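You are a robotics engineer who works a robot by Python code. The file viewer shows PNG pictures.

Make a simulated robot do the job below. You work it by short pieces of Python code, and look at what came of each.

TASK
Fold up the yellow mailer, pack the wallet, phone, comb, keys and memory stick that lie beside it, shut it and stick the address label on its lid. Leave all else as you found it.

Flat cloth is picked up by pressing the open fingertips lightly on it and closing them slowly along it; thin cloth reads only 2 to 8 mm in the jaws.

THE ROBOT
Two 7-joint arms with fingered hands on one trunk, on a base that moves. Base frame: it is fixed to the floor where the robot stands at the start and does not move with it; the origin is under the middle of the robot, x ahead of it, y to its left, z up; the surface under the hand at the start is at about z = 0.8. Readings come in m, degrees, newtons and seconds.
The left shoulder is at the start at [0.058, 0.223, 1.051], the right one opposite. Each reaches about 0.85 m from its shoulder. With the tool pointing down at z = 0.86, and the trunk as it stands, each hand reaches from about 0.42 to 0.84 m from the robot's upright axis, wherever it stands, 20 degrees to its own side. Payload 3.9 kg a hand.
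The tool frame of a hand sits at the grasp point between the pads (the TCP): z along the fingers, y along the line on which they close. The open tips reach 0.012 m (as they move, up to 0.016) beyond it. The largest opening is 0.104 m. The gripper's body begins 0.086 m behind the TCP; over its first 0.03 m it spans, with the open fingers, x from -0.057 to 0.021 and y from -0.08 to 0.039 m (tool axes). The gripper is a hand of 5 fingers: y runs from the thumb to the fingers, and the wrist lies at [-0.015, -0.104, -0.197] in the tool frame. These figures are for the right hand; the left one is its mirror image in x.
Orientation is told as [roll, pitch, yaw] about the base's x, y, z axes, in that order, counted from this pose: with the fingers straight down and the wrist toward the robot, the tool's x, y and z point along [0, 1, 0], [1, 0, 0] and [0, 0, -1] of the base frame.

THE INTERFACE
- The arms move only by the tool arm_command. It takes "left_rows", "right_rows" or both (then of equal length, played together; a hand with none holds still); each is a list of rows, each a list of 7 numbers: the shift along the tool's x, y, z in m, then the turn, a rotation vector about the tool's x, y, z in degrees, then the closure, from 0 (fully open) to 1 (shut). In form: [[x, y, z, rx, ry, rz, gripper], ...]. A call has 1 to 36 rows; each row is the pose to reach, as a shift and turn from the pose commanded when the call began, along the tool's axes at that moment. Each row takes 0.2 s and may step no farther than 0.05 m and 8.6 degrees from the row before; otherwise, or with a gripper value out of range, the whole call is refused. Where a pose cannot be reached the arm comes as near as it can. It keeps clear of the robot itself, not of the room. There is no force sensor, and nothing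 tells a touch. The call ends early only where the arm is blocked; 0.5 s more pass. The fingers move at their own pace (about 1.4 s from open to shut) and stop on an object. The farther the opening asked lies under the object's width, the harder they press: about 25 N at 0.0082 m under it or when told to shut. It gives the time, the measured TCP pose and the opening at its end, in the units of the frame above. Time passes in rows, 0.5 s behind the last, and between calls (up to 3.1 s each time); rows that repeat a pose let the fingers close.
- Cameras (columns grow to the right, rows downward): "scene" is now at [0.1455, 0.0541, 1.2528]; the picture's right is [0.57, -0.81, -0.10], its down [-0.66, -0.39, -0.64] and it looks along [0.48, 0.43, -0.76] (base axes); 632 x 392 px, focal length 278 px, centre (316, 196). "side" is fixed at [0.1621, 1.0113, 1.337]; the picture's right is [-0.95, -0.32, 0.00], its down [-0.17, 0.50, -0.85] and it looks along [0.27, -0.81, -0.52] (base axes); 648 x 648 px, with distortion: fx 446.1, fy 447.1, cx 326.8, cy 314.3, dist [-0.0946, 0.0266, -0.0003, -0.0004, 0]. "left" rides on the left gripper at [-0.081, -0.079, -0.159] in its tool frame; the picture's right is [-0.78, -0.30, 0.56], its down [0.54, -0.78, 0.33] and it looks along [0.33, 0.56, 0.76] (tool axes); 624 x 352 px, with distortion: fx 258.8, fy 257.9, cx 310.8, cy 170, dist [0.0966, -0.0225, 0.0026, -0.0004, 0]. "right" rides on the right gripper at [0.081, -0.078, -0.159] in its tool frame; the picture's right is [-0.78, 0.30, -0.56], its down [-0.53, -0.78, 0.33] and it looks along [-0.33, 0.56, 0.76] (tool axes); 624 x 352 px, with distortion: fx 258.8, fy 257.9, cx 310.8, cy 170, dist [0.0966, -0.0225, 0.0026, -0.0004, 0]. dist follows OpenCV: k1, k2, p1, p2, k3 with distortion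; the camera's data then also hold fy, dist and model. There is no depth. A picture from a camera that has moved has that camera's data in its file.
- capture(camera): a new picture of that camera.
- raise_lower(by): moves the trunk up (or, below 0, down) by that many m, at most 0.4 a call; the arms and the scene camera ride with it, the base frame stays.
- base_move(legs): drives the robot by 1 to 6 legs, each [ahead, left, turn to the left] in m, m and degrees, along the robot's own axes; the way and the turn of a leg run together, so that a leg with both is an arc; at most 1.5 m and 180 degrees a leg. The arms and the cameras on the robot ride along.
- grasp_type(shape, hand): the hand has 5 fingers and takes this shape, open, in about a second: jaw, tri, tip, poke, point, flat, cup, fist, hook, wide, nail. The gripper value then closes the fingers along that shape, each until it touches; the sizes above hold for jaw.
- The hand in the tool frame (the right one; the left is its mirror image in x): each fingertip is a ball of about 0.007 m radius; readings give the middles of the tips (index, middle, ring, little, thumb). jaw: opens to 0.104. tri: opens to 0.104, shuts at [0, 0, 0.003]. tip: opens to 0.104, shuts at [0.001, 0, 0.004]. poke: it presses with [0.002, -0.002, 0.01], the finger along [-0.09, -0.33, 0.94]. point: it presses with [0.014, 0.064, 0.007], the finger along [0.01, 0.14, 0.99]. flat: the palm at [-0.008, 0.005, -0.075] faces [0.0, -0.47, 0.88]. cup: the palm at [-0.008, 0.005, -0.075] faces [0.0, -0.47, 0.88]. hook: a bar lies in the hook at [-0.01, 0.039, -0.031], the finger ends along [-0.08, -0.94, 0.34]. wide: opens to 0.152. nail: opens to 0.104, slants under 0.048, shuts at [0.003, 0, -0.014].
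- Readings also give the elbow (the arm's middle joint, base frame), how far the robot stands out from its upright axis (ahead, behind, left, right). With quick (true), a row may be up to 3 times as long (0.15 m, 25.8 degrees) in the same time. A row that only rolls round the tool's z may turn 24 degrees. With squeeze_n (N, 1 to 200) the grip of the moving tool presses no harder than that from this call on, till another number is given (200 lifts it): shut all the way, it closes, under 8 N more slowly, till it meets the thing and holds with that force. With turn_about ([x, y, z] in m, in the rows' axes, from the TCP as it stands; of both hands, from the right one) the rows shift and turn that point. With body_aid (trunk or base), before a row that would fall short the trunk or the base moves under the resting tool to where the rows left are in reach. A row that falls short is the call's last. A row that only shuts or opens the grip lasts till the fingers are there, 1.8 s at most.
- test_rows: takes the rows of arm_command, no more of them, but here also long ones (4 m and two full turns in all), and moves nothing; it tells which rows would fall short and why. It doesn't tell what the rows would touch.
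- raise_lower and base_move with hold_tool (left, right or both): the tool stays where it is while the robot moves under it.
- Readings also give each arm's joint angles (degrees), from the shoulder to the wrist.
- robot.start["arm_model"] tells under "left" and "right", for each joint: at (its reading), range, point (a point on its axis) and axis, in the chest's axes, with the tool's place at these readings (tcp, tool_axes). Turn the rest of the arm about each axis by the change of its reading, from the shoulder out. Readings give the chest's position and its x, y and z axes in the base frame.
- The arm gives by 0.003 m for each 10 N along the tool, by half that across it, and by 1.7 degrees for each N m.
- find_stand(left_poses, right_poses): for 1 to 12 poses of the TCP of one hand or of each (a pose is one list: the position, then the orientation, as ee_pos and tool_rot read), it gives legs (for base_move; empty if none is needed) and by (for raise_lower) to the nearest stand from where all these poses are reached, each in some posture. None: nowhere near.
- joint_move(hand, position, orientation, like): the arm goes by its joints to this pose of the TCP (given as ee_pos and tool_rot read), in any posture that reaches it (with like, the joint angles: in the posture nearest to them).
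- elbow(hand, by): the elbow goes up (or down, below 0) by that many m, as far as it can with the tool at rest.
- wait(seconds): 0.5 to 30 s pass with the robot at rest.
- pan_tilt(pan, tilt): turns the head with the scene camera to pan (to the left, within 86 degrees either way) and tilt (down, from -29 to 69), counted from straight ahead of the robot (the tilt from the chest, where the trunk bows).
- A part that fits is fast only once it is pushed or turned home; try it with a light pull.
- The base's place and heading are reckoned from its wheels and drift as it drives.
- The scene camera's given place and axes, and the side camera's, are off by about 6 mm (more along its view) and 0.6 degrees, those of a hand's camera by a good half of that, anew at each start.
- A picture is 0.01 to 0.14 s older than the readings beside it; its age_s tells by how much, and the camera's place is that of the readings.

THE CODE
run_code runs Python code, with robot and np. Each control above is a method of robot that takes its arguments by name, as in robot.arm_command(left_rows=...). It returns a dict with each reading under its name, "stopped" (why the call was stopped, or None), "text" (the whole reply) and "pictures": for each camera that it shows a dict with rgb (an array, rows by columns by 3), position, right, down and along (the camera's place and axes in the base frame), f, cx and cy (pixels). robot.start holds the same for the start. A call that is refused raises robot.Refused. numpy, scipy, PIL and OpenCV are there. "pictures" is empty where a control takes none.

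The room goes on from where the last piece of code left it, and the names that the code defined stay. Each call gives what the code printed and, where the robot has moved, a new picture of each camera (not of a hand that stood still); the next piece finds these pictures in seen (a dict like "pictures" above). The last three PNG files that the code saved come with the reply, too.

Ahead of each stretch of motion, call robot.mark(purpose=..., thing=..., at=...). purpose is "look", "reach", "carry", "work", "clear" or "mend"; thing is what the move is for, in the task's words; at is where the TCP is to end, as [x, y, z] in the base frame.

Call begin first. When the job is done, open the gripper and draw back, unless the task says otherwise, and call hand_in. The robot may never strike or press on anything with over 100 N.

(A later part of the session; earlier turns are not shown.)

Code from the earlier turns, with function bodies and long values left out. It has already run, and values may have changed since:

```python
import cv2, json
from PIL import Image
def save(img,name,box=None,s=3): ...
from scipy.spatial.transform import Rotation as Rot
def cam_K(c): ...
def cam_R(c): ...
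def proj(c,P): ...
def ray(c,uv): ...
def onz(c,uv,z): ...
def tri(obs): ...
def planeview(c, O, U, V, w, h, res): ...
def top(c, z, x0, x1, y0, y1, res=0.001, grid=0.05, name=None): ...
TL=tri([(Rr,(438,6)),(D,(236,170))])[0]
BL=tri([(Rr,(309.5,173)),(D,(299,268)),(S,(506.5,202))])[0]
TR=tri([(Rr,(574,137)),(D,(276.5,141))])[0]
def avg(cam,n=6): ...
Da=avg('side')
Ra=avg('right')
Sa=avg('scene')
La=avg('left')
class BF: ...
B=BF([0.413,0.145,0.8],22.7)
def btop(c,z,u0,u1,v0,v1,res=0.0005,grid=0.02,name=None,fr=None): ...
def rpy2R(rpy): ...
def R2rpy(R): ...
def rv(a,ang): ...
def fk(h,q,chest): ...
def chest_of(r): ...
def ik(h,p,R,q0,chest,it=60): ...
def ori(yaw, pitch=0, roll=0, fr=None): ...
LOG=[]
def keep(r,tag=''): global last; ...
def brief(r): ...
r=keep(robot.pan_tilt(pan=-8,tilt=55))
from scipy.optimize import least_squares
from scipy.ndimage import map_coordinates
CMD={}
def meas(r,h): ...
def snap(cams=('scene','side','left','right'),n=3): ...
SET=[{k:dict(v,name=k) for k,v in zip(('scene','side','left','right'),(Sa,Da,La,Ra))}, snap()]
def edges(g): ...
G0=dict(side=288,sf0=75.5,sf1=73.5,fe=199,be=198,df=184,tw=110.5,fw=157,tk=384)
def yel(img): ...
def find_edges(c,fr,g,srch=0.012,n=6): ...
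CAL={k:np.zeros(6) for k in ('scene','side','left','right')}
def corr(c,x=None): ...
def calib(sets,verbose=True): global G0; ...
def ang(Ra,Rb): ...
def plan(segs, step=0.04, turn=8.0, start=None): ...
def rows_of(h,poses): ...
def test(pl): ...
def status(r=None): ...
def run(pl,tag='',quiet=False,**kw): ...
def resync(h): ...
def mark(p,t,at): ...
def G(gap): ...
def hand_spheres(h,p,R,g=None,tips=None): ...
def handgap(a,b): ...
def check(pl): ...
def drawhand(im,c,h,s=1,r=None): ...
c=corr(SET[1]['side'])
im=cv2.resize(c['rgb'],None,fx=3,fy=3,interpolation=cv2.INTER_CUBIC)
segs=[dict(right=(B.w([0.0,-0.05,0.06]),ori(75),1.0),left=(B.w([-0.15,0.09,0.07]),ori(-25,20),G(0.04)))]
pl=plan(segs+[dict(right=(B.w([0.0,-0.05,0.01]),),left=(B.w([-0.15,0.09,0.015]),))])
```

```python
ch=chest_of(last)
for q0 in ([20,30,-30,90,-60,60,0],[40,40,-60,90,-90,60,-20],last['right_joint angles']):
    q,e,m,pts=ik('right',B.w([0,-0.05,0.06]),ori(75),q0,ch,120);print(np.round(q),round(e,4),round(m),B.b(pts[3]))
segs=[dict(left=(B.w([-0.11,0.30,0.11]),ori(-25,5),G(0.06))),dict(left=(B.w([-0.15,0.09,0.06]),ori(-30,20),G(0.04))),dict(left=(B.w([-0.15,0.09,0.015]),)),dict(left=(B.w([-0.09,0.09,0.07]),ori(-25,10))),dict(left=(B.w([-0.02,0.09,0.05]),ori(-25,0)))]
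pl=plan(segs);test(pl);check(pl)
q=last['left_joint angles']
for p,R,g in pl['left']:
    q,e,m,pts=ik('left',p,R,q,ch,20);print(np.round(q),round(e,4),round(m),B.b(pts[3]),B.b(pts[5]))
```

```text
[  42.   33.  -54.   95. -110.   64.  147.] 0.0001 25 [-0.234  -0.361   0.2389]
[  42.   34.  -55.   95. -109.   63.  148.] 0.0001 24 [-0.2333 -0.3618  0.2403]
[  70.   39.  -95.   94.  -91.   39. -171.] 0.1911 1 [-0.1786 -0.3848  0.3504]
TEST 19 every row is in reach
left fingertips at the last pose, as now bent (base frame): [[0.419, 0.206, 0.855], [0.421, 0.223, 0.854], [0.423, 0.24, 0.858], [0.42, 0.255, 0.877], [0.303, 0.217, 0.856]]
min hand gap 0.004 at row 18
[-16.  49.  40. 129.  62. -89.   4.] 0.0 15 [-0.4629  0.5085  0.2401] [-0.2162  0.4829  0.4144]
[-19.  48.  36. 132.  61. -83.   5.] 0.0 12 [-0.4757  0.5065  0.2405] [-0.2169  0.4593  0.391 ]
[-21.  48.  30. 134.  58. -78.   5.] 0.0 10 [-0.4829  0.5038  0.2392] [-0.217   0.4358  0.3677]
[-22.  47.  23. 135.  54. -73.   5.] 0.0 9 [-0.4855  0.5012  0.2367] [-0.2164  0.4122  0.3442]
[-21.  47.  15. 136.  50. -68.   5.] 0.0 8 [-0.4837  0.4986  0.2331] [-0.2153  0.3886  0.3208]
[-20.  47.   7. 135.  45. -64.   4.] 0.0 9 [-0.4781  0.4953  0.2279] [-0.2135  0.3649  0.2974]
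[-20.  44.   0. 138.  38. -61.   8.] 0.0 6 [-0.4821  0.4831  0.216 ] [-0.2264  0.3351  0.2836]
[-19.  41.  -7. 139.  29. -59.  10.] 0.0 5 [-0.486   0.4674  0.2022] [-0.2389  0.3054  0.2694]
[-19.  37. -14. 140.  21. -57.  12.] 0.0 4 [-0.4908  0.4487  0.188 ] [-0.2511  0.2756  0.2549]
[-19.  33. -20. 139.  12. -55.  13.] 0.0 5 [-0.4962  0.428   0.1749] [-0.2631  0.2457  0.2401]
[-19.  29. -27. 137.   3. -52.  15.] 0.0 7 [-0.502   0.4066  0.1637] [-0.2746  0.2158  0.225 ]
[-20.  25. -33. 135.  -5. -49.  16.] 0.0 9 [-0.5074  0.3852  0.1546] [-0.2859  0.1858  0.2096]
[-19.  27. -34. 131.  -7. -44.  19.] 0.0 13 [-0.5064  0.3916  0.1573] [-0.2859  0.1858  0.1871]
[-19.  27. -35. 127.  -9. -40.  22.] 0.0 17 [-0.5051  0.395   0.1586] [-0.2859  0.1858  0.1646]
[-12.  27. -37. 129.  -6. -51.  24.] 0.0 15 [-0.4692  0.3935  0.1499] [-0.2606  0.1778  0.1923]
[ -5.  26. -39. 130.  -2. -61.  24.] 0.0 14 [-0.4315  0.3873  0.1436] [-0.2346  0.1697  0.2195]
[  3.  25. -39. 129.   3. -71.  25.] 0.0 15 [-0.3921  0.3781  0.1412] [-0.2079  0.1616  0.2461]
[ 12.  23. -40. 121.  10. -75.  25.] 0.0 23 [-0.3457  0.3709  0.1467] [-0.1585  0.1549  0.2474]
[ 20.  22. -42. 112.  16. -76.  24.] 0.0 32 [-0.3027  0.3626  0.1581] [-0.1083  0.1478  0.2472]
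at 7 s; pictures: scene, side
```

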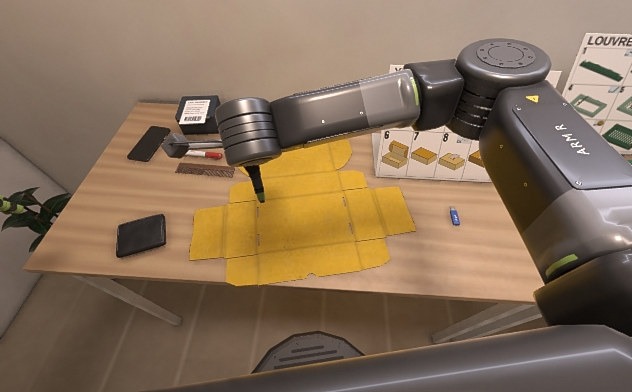

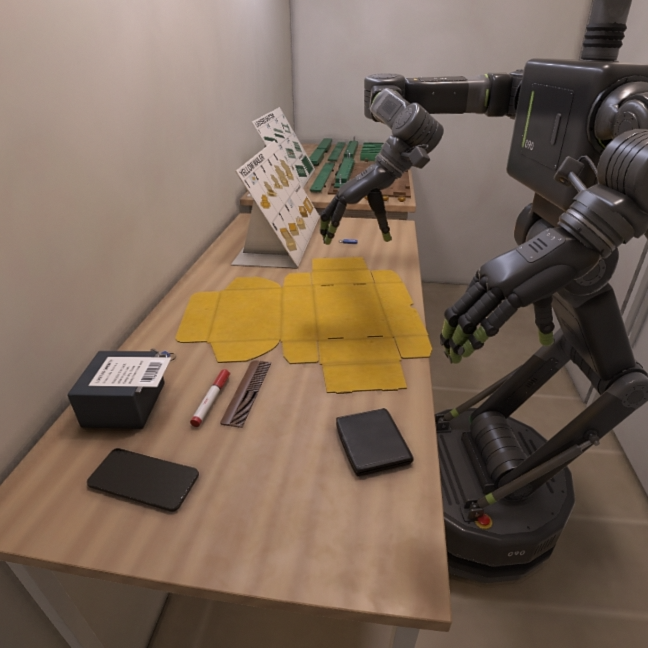

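```python
poses=[([0,-0.05,0.012],(75,0)),([-0.02,-0.04,0.012],(20,15)),([0,-0.29,0.012],(90,20)),([0,-0.12,0.1],(90,0)),([0,-0.1,0.03],(90,-25)),([-0.08,-0.18,0.05],(0,0)),([0.08,-0.18,0.05],(130,0)),([0.1,-0.15,0.2],(90,50)),([-0.054,-0.4,0.01],(90,0)),([-0.054,-0.4,0.01],(10,0)),([-0.08,-0.05,0.1],(20,20))]
for p,o in poses:
    s=''
    for q0 in ([30,30,-30,100,-60,60,150],[30,30,-30,100,-60,60,-150],[30,30,-30,100,60,-60,0],[30,30,0,100,0,-60,0]):
        q,e,m,pts=ik('right',B.w(p),ori(*o),q0,ch,100); s+=' | %s %.3f %d'%(np.round(q).astype(int),e,m)
    q,e,m,pts=ik('left',B.w(np.array(p)*[1,-1,1]),ori(-o[0],o[1]),[20,30,0,100,0,-60,0],ch,100)
    print(p,o,s,' LEFT',np.round(q).astype(int),round(e,3),round(m))
```

```text
[0, -0.05, 0.012] (75, 0)  | [  40   32  -58   89 -109   58  143] 0.000 29 | [  65   36  -95   87  -90   36 -171] 0.218 1 | [ 35  29 -50  89  66 -63 -40] 0.000 52 | [ 30  25 -41  89  62 -69 -43] 0.000 46  LEFT [ 31  18 -43  87  55 -68 -37] 0.0 41
[-0.02, -0.04, 0.012] (20, 15)  | [  -9  -22    1  112 -163   56  144] 0.069 1 | [  31   38  -72  113 -163   57 -117] 0.129 1 | [  5  21 -37 111  -1 -53  27] 0.000 32 | [ -1  11 -27 111   1 -53  11] 0.000 32  LEFT [  1   5 -33 108  -9 -55  17] 0.0 28
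[0, -0.29, 0.012] (90, 20)  | [ 36  43 -35  51 -69  87  74] 0.000 27 | [  57   26  -28    6  -87   95 -171] 0.708 1 | [  34   39  -26   51  103  -91 -105] 0.000 24 | [  33   39  -25   51  103  -91 -105] 0.000 23  LEFT [ 29  39 -27  63 103 -83 -97] 0.0 32
[0, -0.12, 0.1] (90, 0)  | [ 48  42 -55  92 -90  72 125] 0.000 43 | [  52   39  -57   87  -89   72 -171] 0.342 1 | [ 43  38 -45  92  84 -78 -55] 0.000 36 | [ 39  35 -39  92  81 -82 -56] 0.000 32  LEFT [ 40  29 -41  93  75 -82 -49] 0.0 33
[0, -0.1, 0.03] (90, -25)  | [  55   29  -73   86 -112   77  141] 0.000 30 | [  79   28 -108   84  -91   56 -171] 0.231 1 | [ 50  27 -63  86  62 -83 -41] 0.000 32 | [ 43  23 -52  86  55 -90 -46] 0.000 25  LEFT [ 43  16 -53  83  50 -91 -41] 0.0 24
[-0.08, -0.18, 0.05] (0, 0)  | [  -9   -3    2  130 -163   83  171] 0.111 1 | [  42   60  -79  128 -163   70 -101] 0.012 1 | [  3  41 -30 128  11 -78  45] 0.000 15 | [ -7  17 -10 128   5 -81  18] 0.000 15  LEFT [ -5  11 -19 128  -5 -84  22] 0.0 16
[0.08, -0.18, 0.05] (130, 0)  | [ 65  17 -63  28 -87  99  57] 0.000 16 | [  69   10  -61   20  -88   96 -171] 0.699 1 | [  64   16  -53   28   84 -101 -123] 0.000 14 | [  64   16  -54   28   84 -101 -123] 0.000 14  LEFT [  62   14  -53   34   85  -98 -115] 0.0 17
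[0.1, -0.15, 0.2] (90, 50)  | [ 53  28 -31  42 -53  93  87] 0.000 21 | [  68   16   -6    6  -84  104 -171] 0.609 1 | [ 50  24 -17  42 115 -97 -90] 0.000 17 | [ 51  24 -18  42 116 -97 -91] 0.000 18  LEFT [ 46  22 -20  52 116 -88 -86] 0.0 27
[-0.054, -0.4, 0.01] (90, 0)  | [ 28  57 -35  66 -78  82  78] 0.000 33 | [  51   40  -40   26  -89   89 -171] 0.673 1 | [  25   55  -27   66   97  -85 -101] 0.000 29 | [  24   53  -24   66   94  -87 -101] 0.000 28  LEFT [ 19  53 -24  78  94 -81 -91] 0.0 34
[-0.054, -0.4, 0.01] (10, 0)  | [ -11   41   11  101 -129   58  166] 0.000 5 | [   2   75  -33  101 -126   27 -160] 0.000 11 | [-11  64 -11 101  56 -38   6] 0.000 43 | [-10  40  12 101  50 -59 -15] 0.000 43  LEFT [-12  36   8 109  40 -61  -5] 0.0 35
[-0.08, -0.05, 0.1] (20, 20)  | [ -20  -22   -5  134 -163   64  144] 0.062 1 | [  22   44  -63  137 -163   69 -122] 0.155 1 | [ -1  27 -37 134  -5 -63  30] 0.000 10 | [-10  14 -26 134  -2 -62  12] 0.000 10  LEFT [ -7   7 -35 130 -14 -65  17] 0.0 14
at 7 s; pictures: none, as the robot has not moved
```

```python
CARD=np.array([TL,TR,TR+(BL-TL),BL]); 
def card_gap(sp):
    a,b=np.meshgrid(np.linspace(0,1,30),np.linspace(0,1,30));P=TL+a.reshape(-1,1)*(TR-TL)+b.reshape(-1,1)*(BL-TL)
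    return float(np.min(np.linalg.norm(sp[:,None,:3]-P[None],axis=2)-sp[:,None,3]))
tp=B.w([-0.01,-0.06,0.12]);tR=ori(70)
q1,e,m,pts=ik('right',tp,tR,[30,25,-41,89,62,-69,-43],ch,100);print(q1,e,m)
q0=np.array(last['right_joint angles'])
for f in np.linspace(0,1,13):
    p,R,pts,_=fk('right',q0*(1-f)+q1*f,ch);sp=hand_spheres('right',p,R,0)
    print(round(f,2),B.b(p),'card',round(card_gap(sp),3),'low',round((sp[:,2]-sp[:,3]).min(),3),B.b(pts[5]))
```

```text
[ 38.1546  33.013  -42.4467 104.8392  65.4478 -75.071  -23.3656] 3.7844414512272e-05 39.16076330273896
0.0 [-0.0034  0.0778  0.2047] card 0.304 low 1.0 [-0.1076  0.064   0.4021]
0.08 [-0.071   0.1306  0.1939] card 0.353 low 0.964 [-0.1     0.0549  0.4024]
0.17 [-0.1266  0.1802  0.2278] card 0.412 low 0.974 [-0.0915  0.0436  0.4014]
0.25 [-0.1505  0.216   0.2945] card 0.397 low 1.025 [-0.0824  0.0303  0.399 ]
0.33 [-0.1327  0.2293  0.3718] card 0.38 low 1.082 [-0.073  0.015  0.395]
0.42 [-0.077   0.2165  0.4341] card 0.354 low 1.141 [-0.0639 -0.0023  0.3894]
0.5 [0.0009 0.1804 0.4611] card 0.307 low 1.126 [-0.0552 -0.0213  0.3822]
0.58 [0.0786 0.1291 0.4437] card 0.276 low 1.081 [-0.0475 -0.0419  0.3736]
0.67 [0.1341 0.0735 0.3863] card 0.267 low 1.046 [-0.041  -0.064   0.3638]
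0.75 [0.1523 0.0236 0.3049] card 0.226 low 1.028 [-0.0359 -0.0873  0.3529]
0.83 [ 0.1289 -0.0145  0.2209] card 0.181 low 1.01 [-0.0326 -0.1118  0.3413]
0.92 [ 0.0702 -0.0407  0.1548] card 0.172 low 0.946 [-0.0311 -0.1372  0.3293]
1.0 [-0.01 -0.06  0.12] card 0.203 low 0.916 [-0.0317 -0.1633  0.3173]
at 7 s; pictures: none, as the robot has not moved
```

```python
mark('reach','yellow mailer',B.w([0.0,-0.06,0.03]))
r=keep(robot.joint_move(hand='right',position=[float(x) for x in tp],orientation=[float(x) for x in R2rpy(tR)],like=[float(x) for x in q1]));brief(r)
CMD['right']=[tp,tR,0.0];status()
r=keep(robot.grasp_type(shape='nail',hand='left'));print(r['left_fingertips'],r['left_finger_gap'])
SET.append(snap(('scene','right','side')))
segs=[dict(left=(B.w([-0.11,0.30,0.11]),ori(-25,5),G(0.06)),right=(B.w([-0.005,-0.06,0.07]),ori(75),0.6)),dict(left=(B.w([-0.14,0.09,0.05]),ori(-25,20),G(0.04)),right=(B.w([0.0,-0.06,0.03]),ori(75),1.0))]
pl=plan(segs);t=test(pl);check(pl)
if 'every row is in reach' in t['text'] and 'short' not in t['text']:
    run(pl,'approach'); print(last['left_fingertips'],last['right_fingertips'])
```

```text
stopped None
  t 12.7
  left_ee_pos [0.1221, 0.5489, 1.047]
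  left_tool_rot [-0.2, 0.1, 22.1]
  left_finger_gap 0.1037
  left_joint angles [-9.8, 48.5, 43.3, 125.1, 61.6, -96.4, 3.4]
  right_ee_pos [0.4288, 0.0807, 0.927]
  right_tool_rot [0.0, -0.2, 92.7]
  right_finger_gap 0.1036
  right_joint angles [38.3, 33.5, -42.8, 104.9, 65.9, -74.5, -23.3]
  robot x, y, heading [-0.0007, -0.0027, 22.2]
  chest position [-0.0274, -0.0096, 1.2506]
  head pan, tilt [-7.9, 55.0]
  left box [-111.4  490.   240.4] err mm [-0.4 -0.1  0.1] rot err 0.1 gap 0.1037 q [-9.8, 48.5, 43.3, 125.1, 61.6, -96.4, 3.4]
  right box [ -9.3 -60.3 120.4] err mm [ 0.7 -0.3  0.4] rot err 0.2 gap 0.1036 q [38.3, 33.5, -42.8, 104.9, 65.9, -74.5, -23.3]
[[0.001, 0.0559, 0.0031], [0.0089, -0.0036, -0.0431], [0.0243, -0.0082, -0.0507], [0.036, -0.0096, -0.0555], [-0.0001, -0.0596, 0.0016]] 0.1017
TEST 12 every row is in reach
left fingertips at the last pose, as now bent (base frame): [[0.304, 0.166, 0.874], [0.234, 0.178, 0.897], [0.227, 0.194, 0.903], [0.225, 0.205, 0.906], [0.196, 0.17, 0.836]]
right fingertips at the last pose, as now bent (base frame): [[0.424, 0.141, 0.834], [0.44, 0.144, 0.833], [0.457, 0.147, 0.837], [0.472, 0.147, 0.856], [0.445, 0.026, 0.835]]
min hand gap 0.135 at row 11
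t 17.2 rows 12
  left box [-139.2   88.4   49.9] err mm [ 0.8 -1.6 -0.1] rot err 0.2 gap 0.0411 q [-25.5, 11.1, -25.1, 132.2, -4.5, -47.7, 3.2]
  right box [ -1.6 -61.1  31.1] err mm [-1.6 -1.1  1.1] rot err 0.3 gap 0.0000 q [34.2, 30.1, -46.2, 91.6, 66.4, -66.5, -38.9]
[[-0.0022, 0.0285, -0.0138], [0.0091, -0.0043, -0.0471], [0.025, -0.0062, -0.0549], [0.0355, -0.0079, -0.0622], [-0.0012, -0.0274, -0.0153]] [[0.0073, 0.0014, 0.003], [-0.0124, 0.0047, 0.0037], [-0.0279, 0.0042, 0.0008], [-0.0433, 0.0062, -0.0121], [-0.0017, 0.0036, 0.0]]
at 17 s; pictures: scene, right, left, side
```

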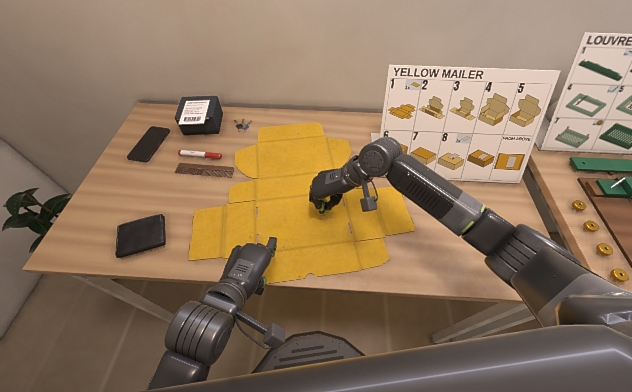

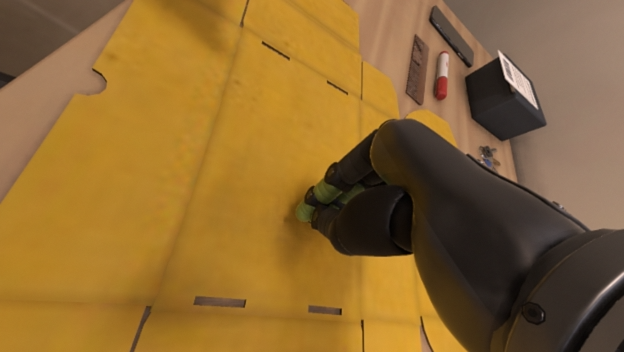

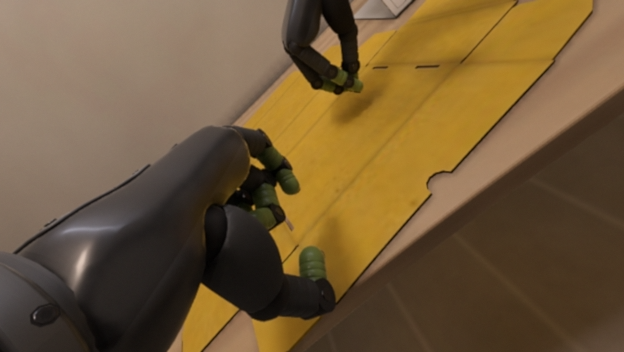

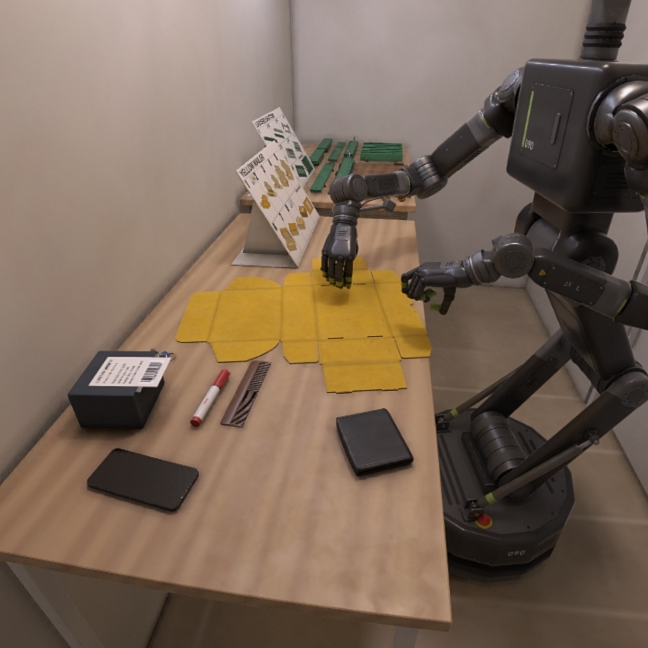

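```python
SET.append(snap(n=4));calib(SET);calib(SET)
s=SET[-1]
save(s['scene'],'a.png',(375,55,570,190),7)
save(s['left'],'b.png',(200,110,420,340),5)
save(s['side'],'c.png',(310,220,500,360),7)
```

```text
[(0, 'scene', 98), (0, 'side', 63), (0, 'left', 40), (0, 'right', 32), (1, 'scene', 75), (1, 'side', 76), (1, 'left', 23), (1, 'right', 62), (2, 'scene', 94), (2, 'right', 38), (2, 'side', 70), (3, 'scene', 91), (3, 'side', 66), (3, 'left', 25), (3, 'right', 21)] rms 0.2993062137939337
{'scene': array([ 0.002 ,  0.0019, -0.0005,  0.0023,  0.0008, -0.0031]), 'side': array([-0.0079, -0.0046,  0.007 , -0.0003, -0.0021, -0.0038]), 'left': array([ 0.0026, -0.0043,  0.0056,  0.0023, -0.0028,  0.0039]), 'right': array([-0.0004,  0.0005,  0.0002, -0.0003, -0.0057, -0.0014])}
[0.4156 0.1386 0.8025] 22.585982738454756 [0.0004 0.0003 0.0017 0.0859] drift [-0.0015  0.0048  0.6424]
{'side': 286.0, 'sf0': 75.2, 'sf1': 72.8, 'fe': 197.0, 'be': 196.8, 'df': 182.8, 'tw': 109.6, 'fw': 156.1, 'tk': 381.0}
[(0, 'scene', 99), (0, 'side', 61), (0, 'left', 38), (0, 'right', 33), (1, 'scene', 75), (1, 'side', 71), (1, 'left', 23), (1, 'right', 62), (2, 'scene', 95), (2, 'right', 39), (2, 'side', 67), (3, 'scene', 92), (3, 'side', 65), (3, 'left', 35), (3, 'right', 23)] rms 0.29115659709152236
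{'scene': array([ 0.0021,  0.002 , -0.0004,  0.0024,  0.0007, -0.003 ]), 'side': array([-0.0075, -0.0047,  0.0071, -0.0004, -0.0025, -0.0031]), 'left': array([ 0.0024, -0.004 ,  0.0056,  0.0029, -0.0021,  0.0033]), 'right': array([-0.0005,  0.0007,  0.0002, -0.0001, -0.0054, -0.0012])}
[0.4156 0.1385 0.8024] 22.57843494911146 [0.0004 0.0003 0.0016 0.0855] drift [-0.0015  0.0048  0.6528]
{'side': 286.0, 'sf0': 75.2, 'sf1': 72.8, 'fe': 197.0, 'be': 196.7, 'df': 182.8, 'tw': 109.6, 'fw': 156.1, 'tk': 381.1}
at 17 s; pictures: a.png, b.png, c.png
```

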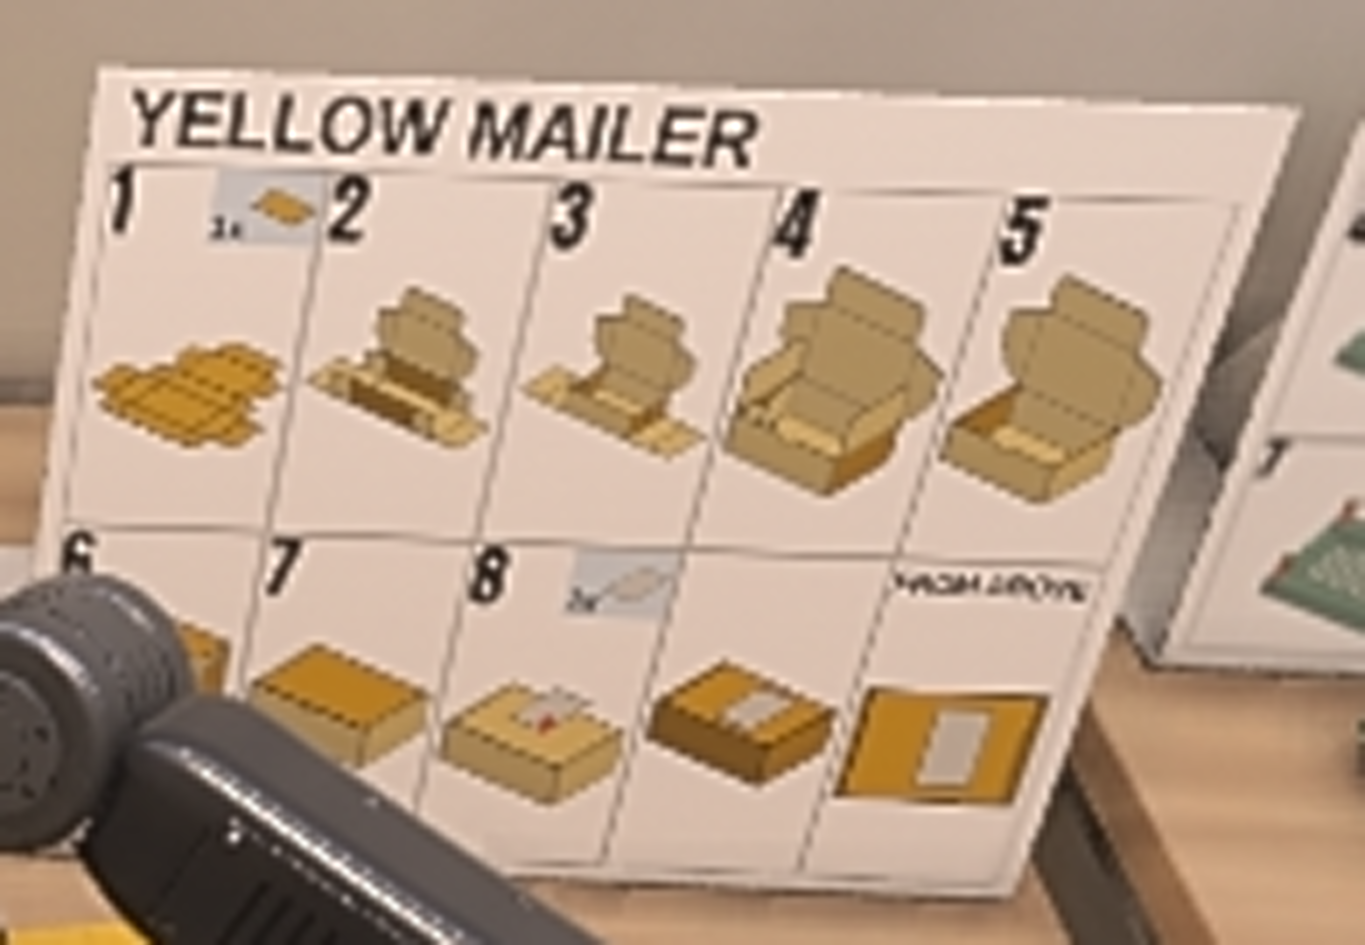

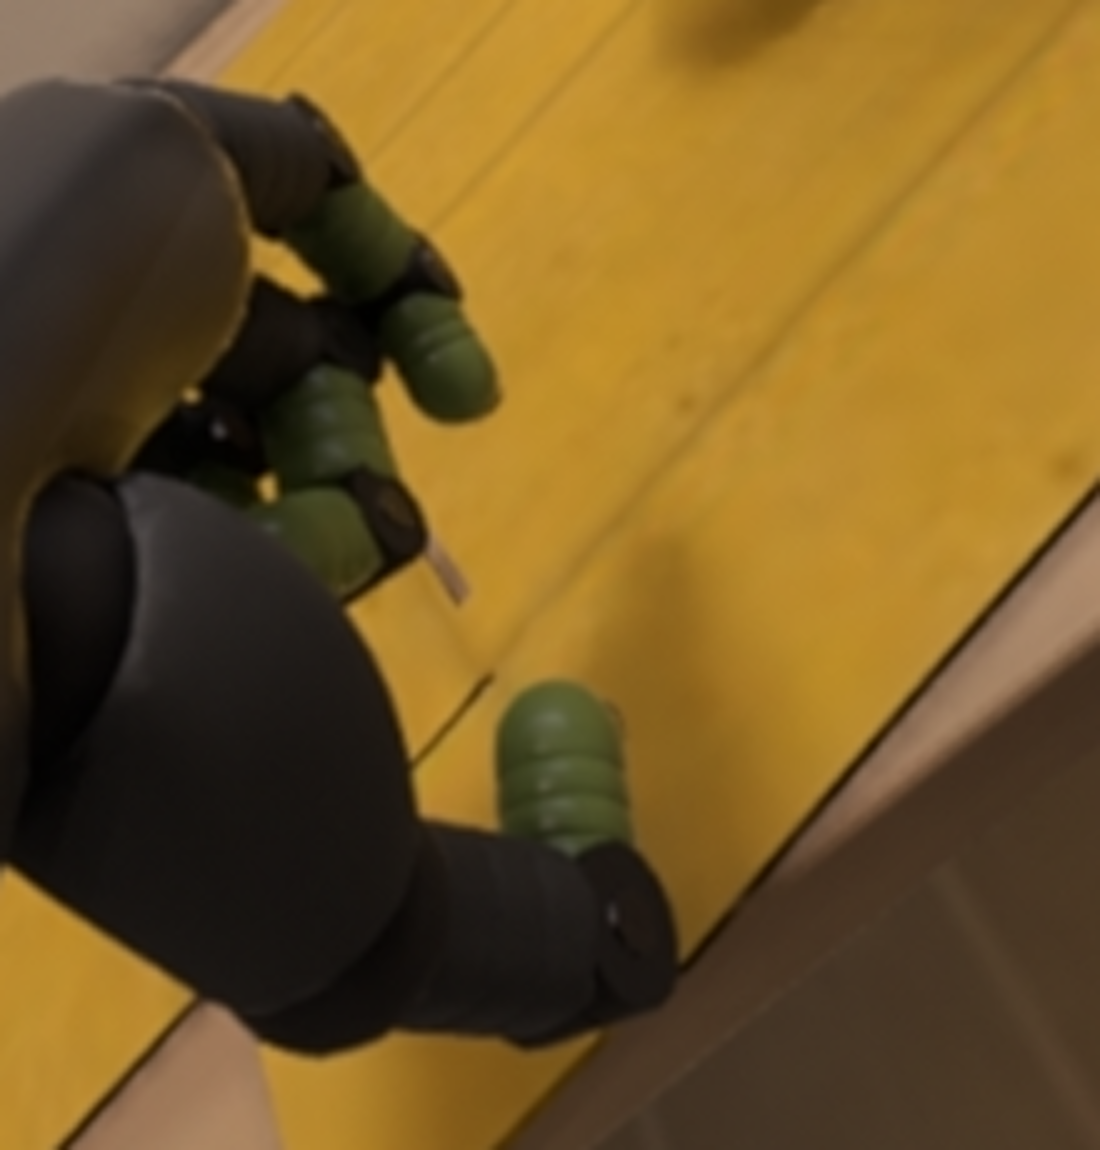

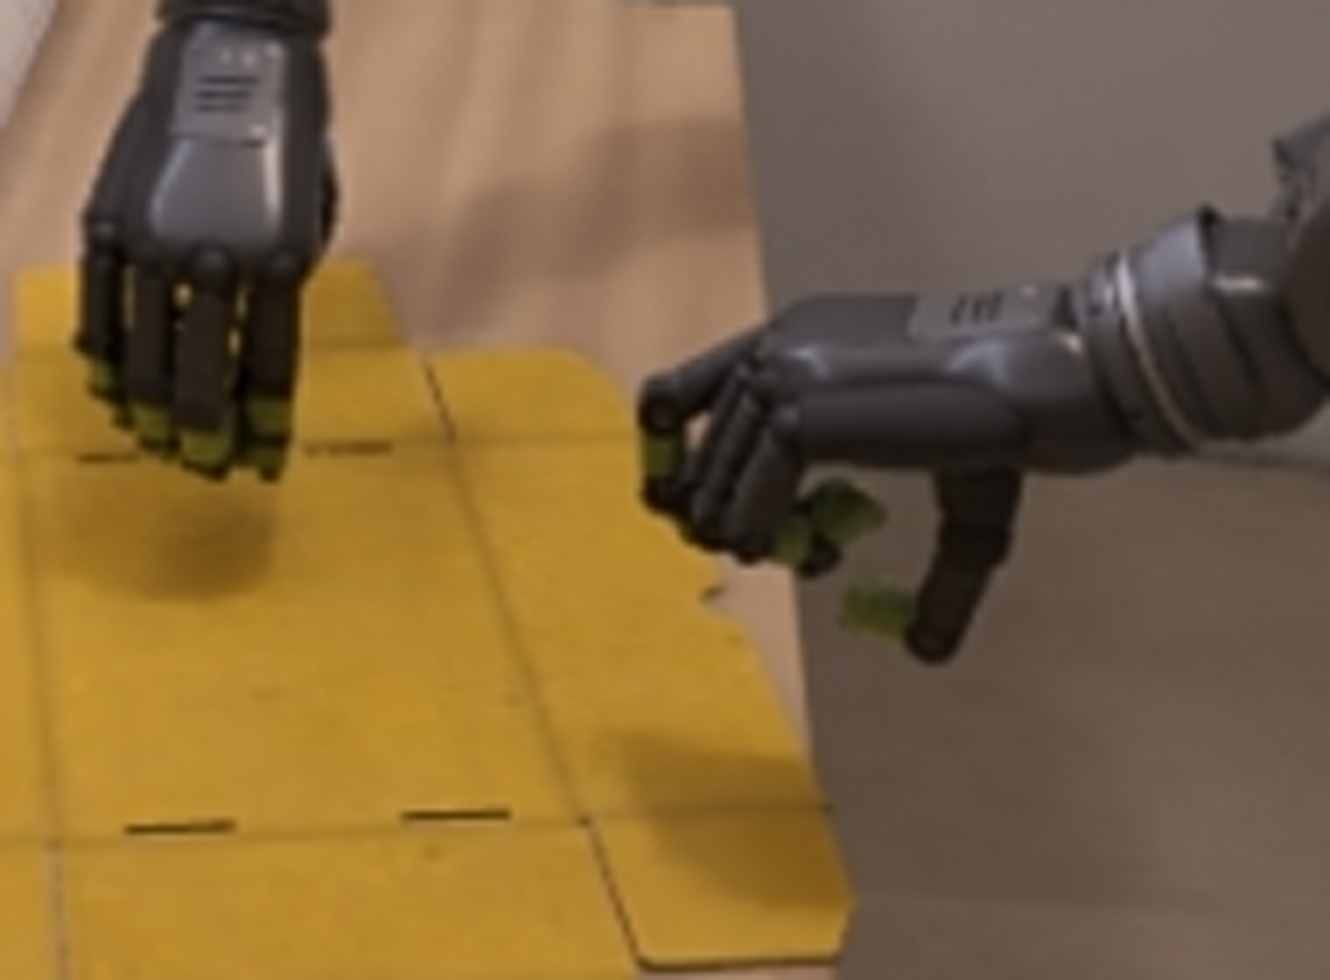

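```python
def toolview(c,h,x,r=None,name=None,res=0.00015):
    r=r or last;p,R=meas(r,h)
    im=planeview(corr(c),p+R@np.array([x,0.08,-0.11]),-R[:,1],R[:,2],int(0.17/res),int(0.14/res),res)
    for y in np.arange(-0.08,0.081,0.01):
        for z in np.arange(-0.11,0.03,0.01):
            cv2.drawMarker(im,(int((0.08-y)/res),int((z+0.11)/res)),(0,255,255),cv2.MARKER_CROSS,7,1)
            cv2.putText(im,'%d'%round(z*1000),(2,int((z+0.11)/res)),0,0.45,(255,255,255),1)
        cv2.putText(im,'%d'%round(y*1000),(int((0.08-y)/res),25),0,0.45,(255,255,255),1)
    for t in r[h+'_fingertips']: cv2.circle(im,(int((0.08-t[1])/res),int((t[2]+0.11)/res)),int(0.007/res),(255,0,0),1)
    if name: Image.fromarray(im).save(name)
    return im
toolview(s['left'],'left',-0.0015,name='a.png');toolview(s['side'],'left',-0.0015,name='b.png');
```

```text
at 17 s; pictures: a.png, b.png
```

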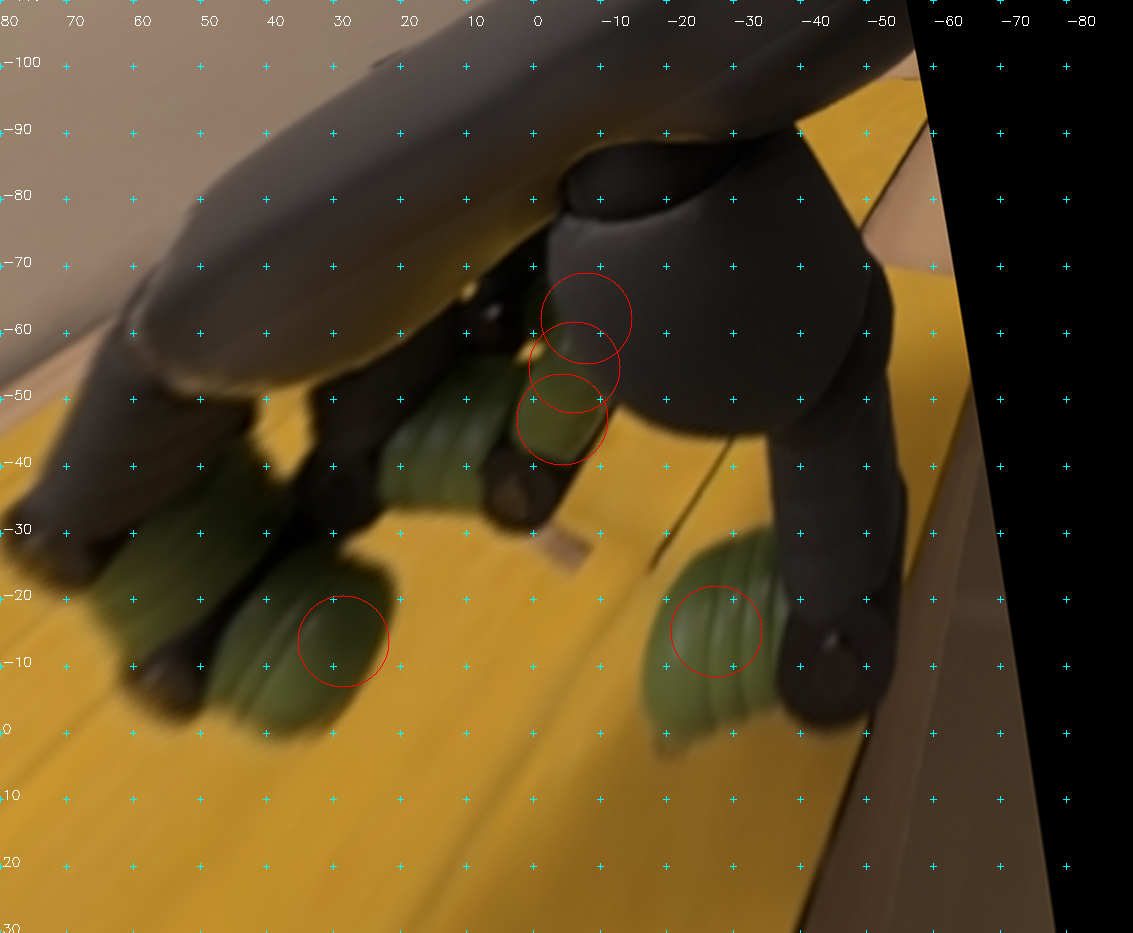

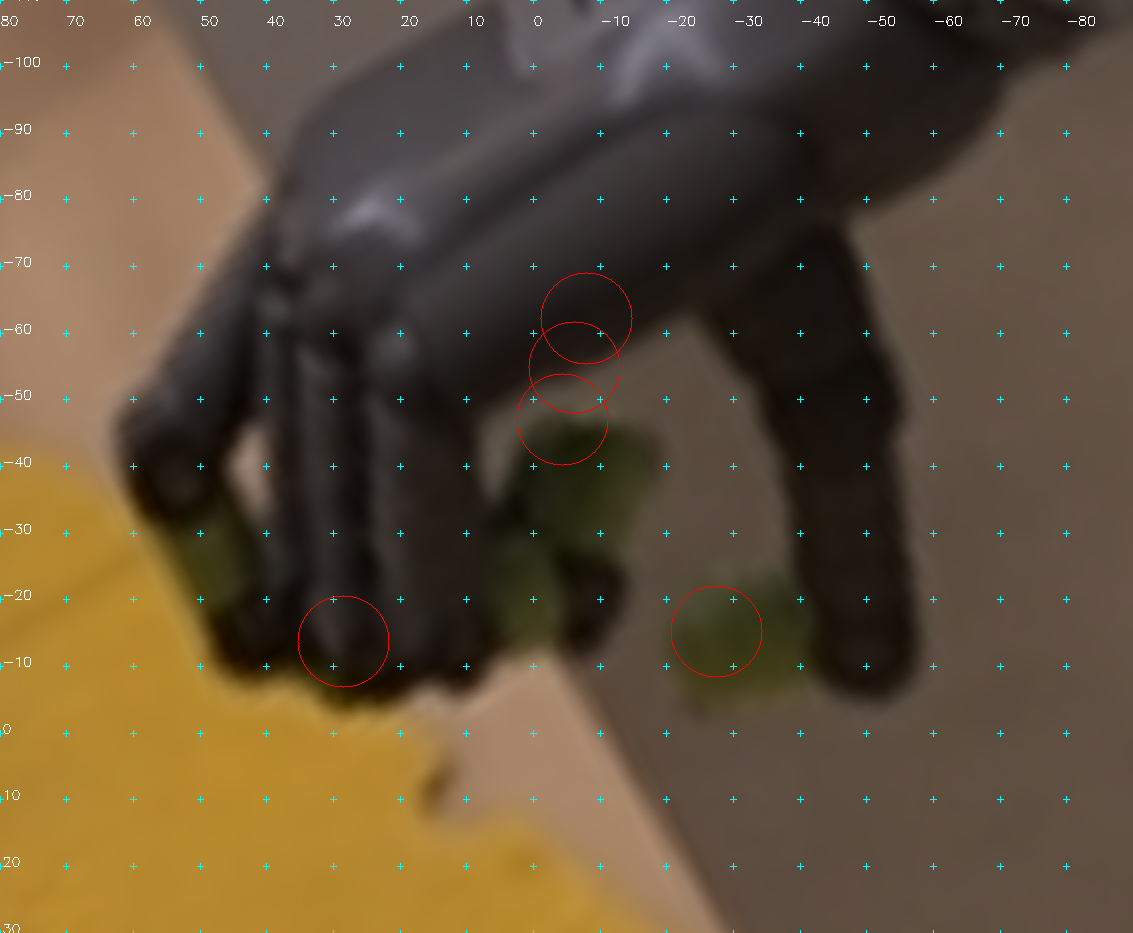

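```python
resync('left');resync('right')
mark('reach','yellow mailer front wall',B.w([-0.135,0.08,0.025]))
segs=[dict(right=(B.w([0.0,-0.06,0.016]),ori(75)),left=(B.w([-0.137,0.082,0.035]),ori(-20,17),G(0.06)),n=2),dict(right=(B.w([0.0,-0.06,0.009]),),left=(B.w([-0.135,0.08,0.028]),ori(-15,15),G(0.068)),n=3)]
pl=plan(segs);test(pl);run(pl,'press');print(last['left_fingertips'],last['right_fingertips'])
def tipsb(h,r=None):
    r=r or last;p,R=meas(r,h);return B.b(np.array(r[h+'_fingertips'])@R.T+p)*1000
print(tipsb('right'),tipsb('left'))
s=snap(n=3);toolview(s['left'],'left',-0.0015,name='a.png');toolview(s['side'],'left',-0.0015,name='b.png');
```

```text
TEST 5 every row is in reach
left fingertips at the last pose, as now bent (base frame): [[0.283, 0.162, 0.852], [0.242, 0.168, 0.876], [0.235, 0.183, 0.883], [0.231, 0.194, 0.889], [0.229, 0.156, 0.839]]
right fingertips at the last pose, as now bent (base frame): [[0.433, 0.085, 0.807], [0.451, 0.091, 0.806], [0.466, 0.092, 0.809], [0.481, 0.097, 0.822], [0.441, 0.089, 0.81]]
t 18.7 rows 5
  left box [-135.5   81.2   29.6] err mm [-0.5  1.2  1.6] rot err 0.4 gap 0.0673 q [-23.0, 6.8, -30.3, 127.2, -20.2, -53.1, 17.5]
  right box [  2.9 -58.9  10.2] err mm [2.9 1.1 1.2] rot err 0.4 gap 0.0000 q [33.0, 29.0, -46.6, 88.0, 66.4, -63.5, -42.4]
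[[0.0007, 0.041, 0.0014], [0.0091, -0.0043, -0.0471], [0.025, -0.0062, -0.0549], [0.0355, -0.0079, -0.0622], [0.0002, -0.0406, 0.0006]] [[0.0081, 0.0003, 0.0024], [-0.0102, 0.006, 0.0031], [-0.0279, 0.0042, 0.0008], [-0.0433, 0.0062, -0.0121], [-0.0006, 0.005, -0.0016]]
[[ -4.8603 -56.5482   7.7925]
 [ 14.2945 -55.768    7.1962]
 [ 30.9158 -62.0953   9.5453]
 [ 46.2425 -64.2192  22.5126]
 [  4.738  -54.2801  11.8555]] [[ -96.7873   71.5902   39.1543]
 [-149.1964   94.4827   73.8547]
 [-148.8362  110.8737   80.8165]
 [-149.5624  121.9636   87.3676]
 [-173.1187   91.4977   18.2579]]
at 19 s; pictures: scene, right, left, side, a.png, b.png
```

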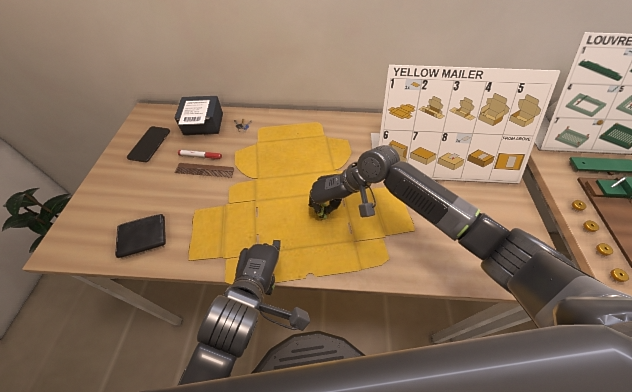

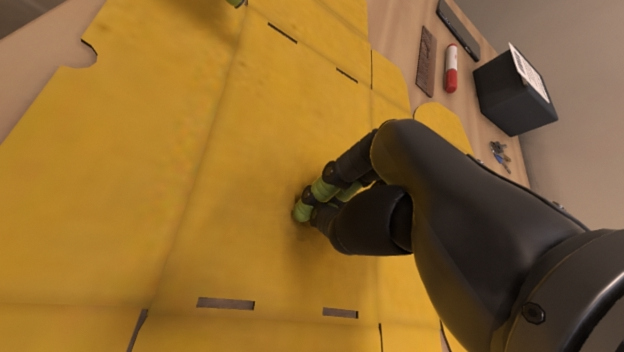

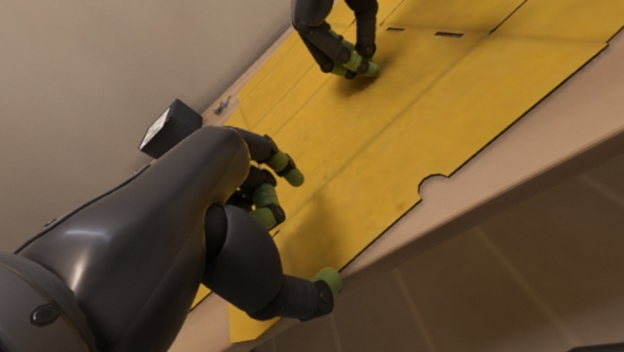

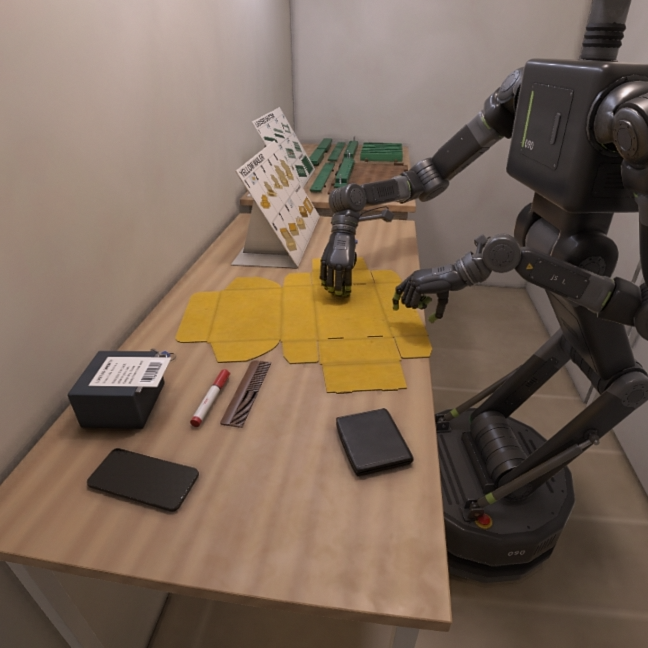

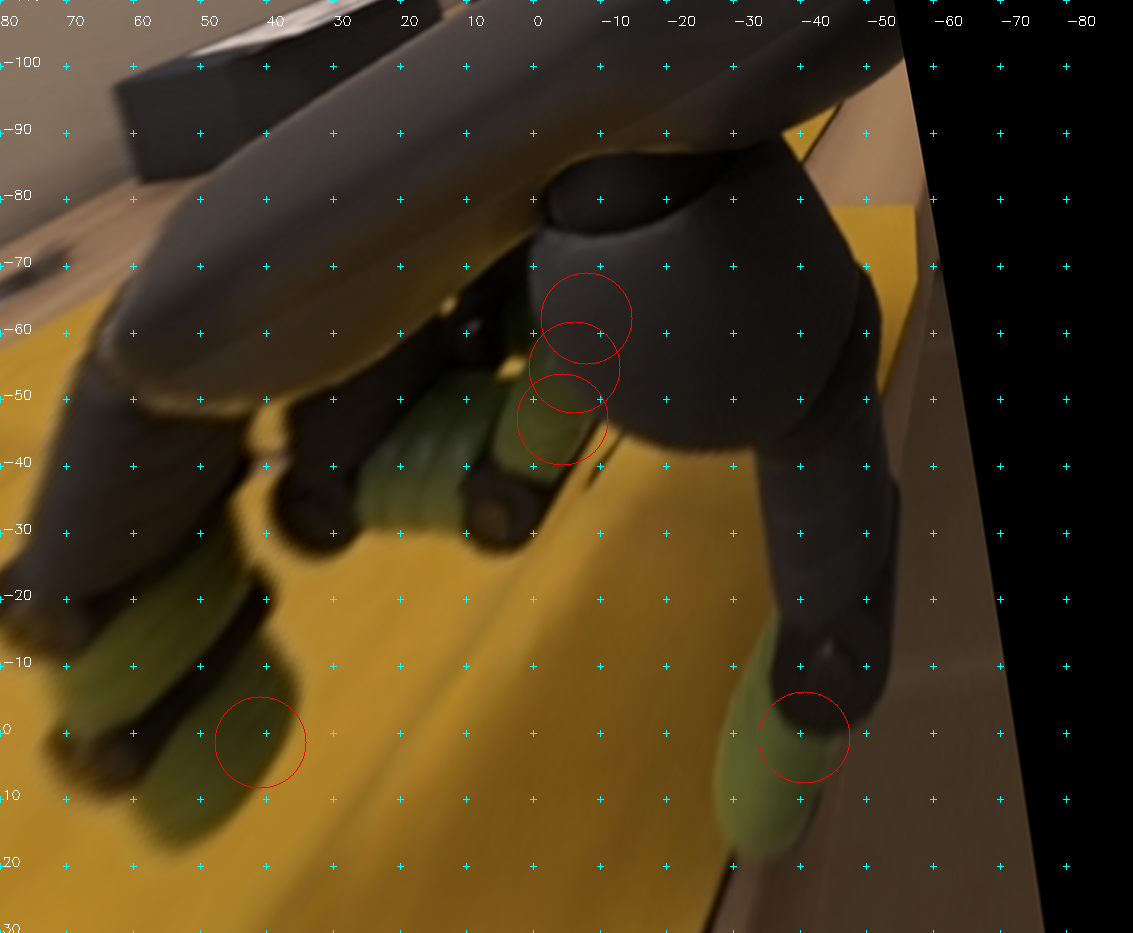

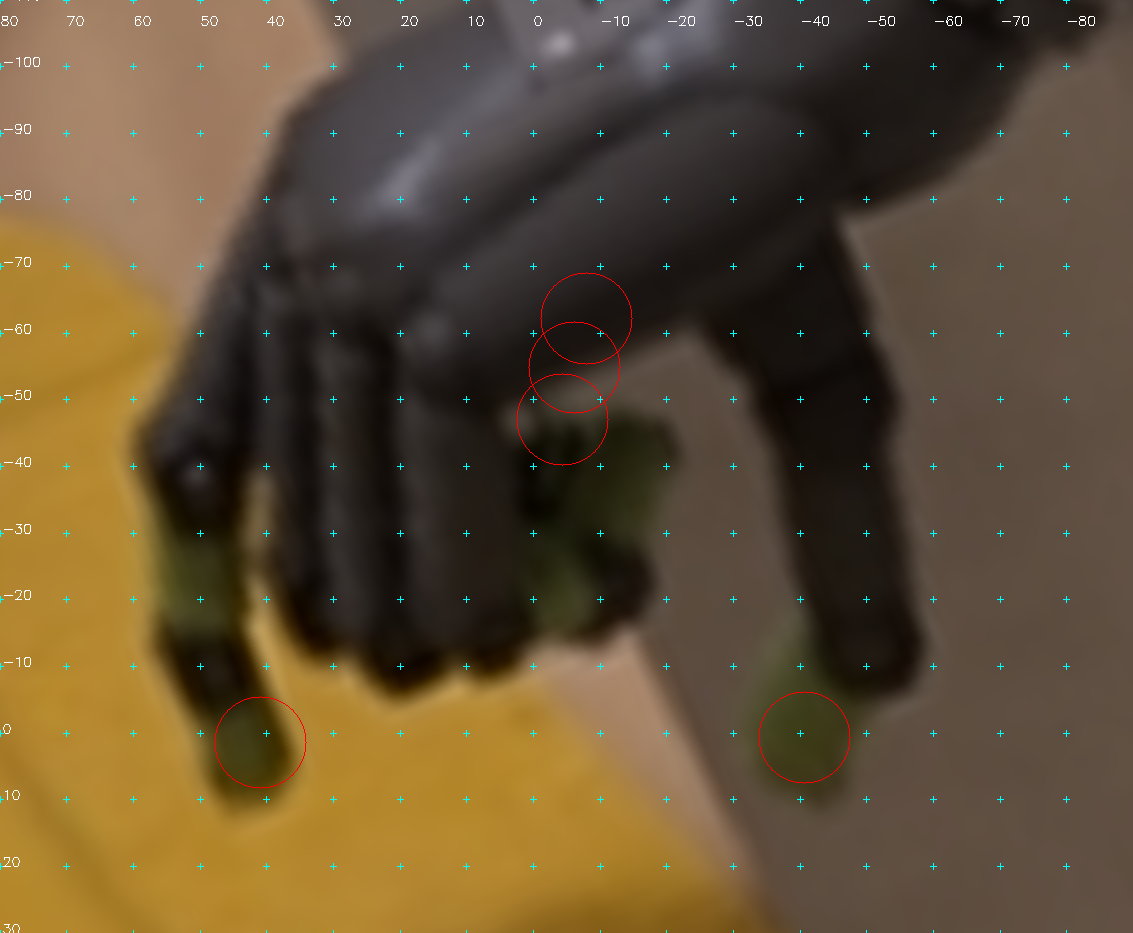

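```python
for tag,r in LOG+[('start',robot.start)]:
    for h in ('left','right'):
        if h in r.get('pictures',{}):
            c=r['pictures'][h];p,R=meas(r,h);print(tag,h,R.T@(c['position']-p)*1000,(cam_R(c)@R)[2])
for h in ('left','right'):
    c=s[h];p,R=meas(last,h);print(h,R.T@(c['position']-p)*1000,(cam_R(c)@R)[2]);print(B.b(fk(h,last[h+'_joint angles'],chest_of(last))[0])*1000)
r=robot.capture(camera='left');print(r['text'])
```

```text
start left [ -82.4     -78.5749 -157.4631] [0.334  0.5552 0.7617]
start right [  80.5453  -77.3772 -159.0473] [-0.3316  0.5571  0.7614]
left [ -83.7264  -76.7382 -158.3842] [0.3338 0.5547 0.7621]
[-133.9635   78.5744   30.1445]
right [  81.2719  -79.0826 -158.1406] [-0.3345  0.5563  0.7607]
[  3.8058 -60.3869  11.5027]
taken
at 19 s; pictures: none, as the robot has not moved
```

```python
B.set(B.c+[0,0,-0.0014],B.yaw)   # z=0 at the table top, from the touch
print(B.c)
def at(pt,pb,R,fr=None): return (fr or B).w(pb)-R@np.array(pt)
NAILT=np.array([0,-0.0438,0.0097])
R=ori(-10,30)
segs=[dict(left=(at(NAILT,[-0.164,0.055,0.006],R),R),n=3),dict(left=(at(NAILT,[-0.163,0.055,-0.001],R),R),n=2)]
pl=plan(segs);t=test(pl)
if 'short' not in t['text']:
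    run(pl,'nail down');print(last['left_fingertips'][4],tipsb('left')[4])
    s=snap(('left','right','side'),n=3);save(s['left'],'a.png',(270,230,390,340),8);save(s['right'],'b.png',(60,0,260,120),6)
```

```text
[0.4156 0.1385 0.801 ]
TEST 5 every row is in reach
left fingertips at the last pose, as now bent (base frame): [[0.311, 0.142, 0.851], [0.247, 0.137, 0.87], [0.237, 0.152, 0.876], [0.23, 0.161, 0.881], [0.241, 0.127, 0.811]]
t 20.8 rows 5
  left box [-131.2   49.    30.5] err mm [-0.8 -0.2  1.2] rot err 0.4 gap 0.0686 q [-16.4, 16.8, -49.2, 118.8, -55.9, -49.3, 60.5]
  right box [  0.7 -57.7  12.5] err mm [0.7 2.3 2.1] rot err 0.4 gap 0.0000 q [32.9, 29.1, -46.6, 88.2, 66.5, -63.7, -42.2]
[0.002, -0.0417, 0.0005] [-166.0641   57.2467    8.9887]
at 21 s; pictures: scene, left, side, a.png, b.png
```

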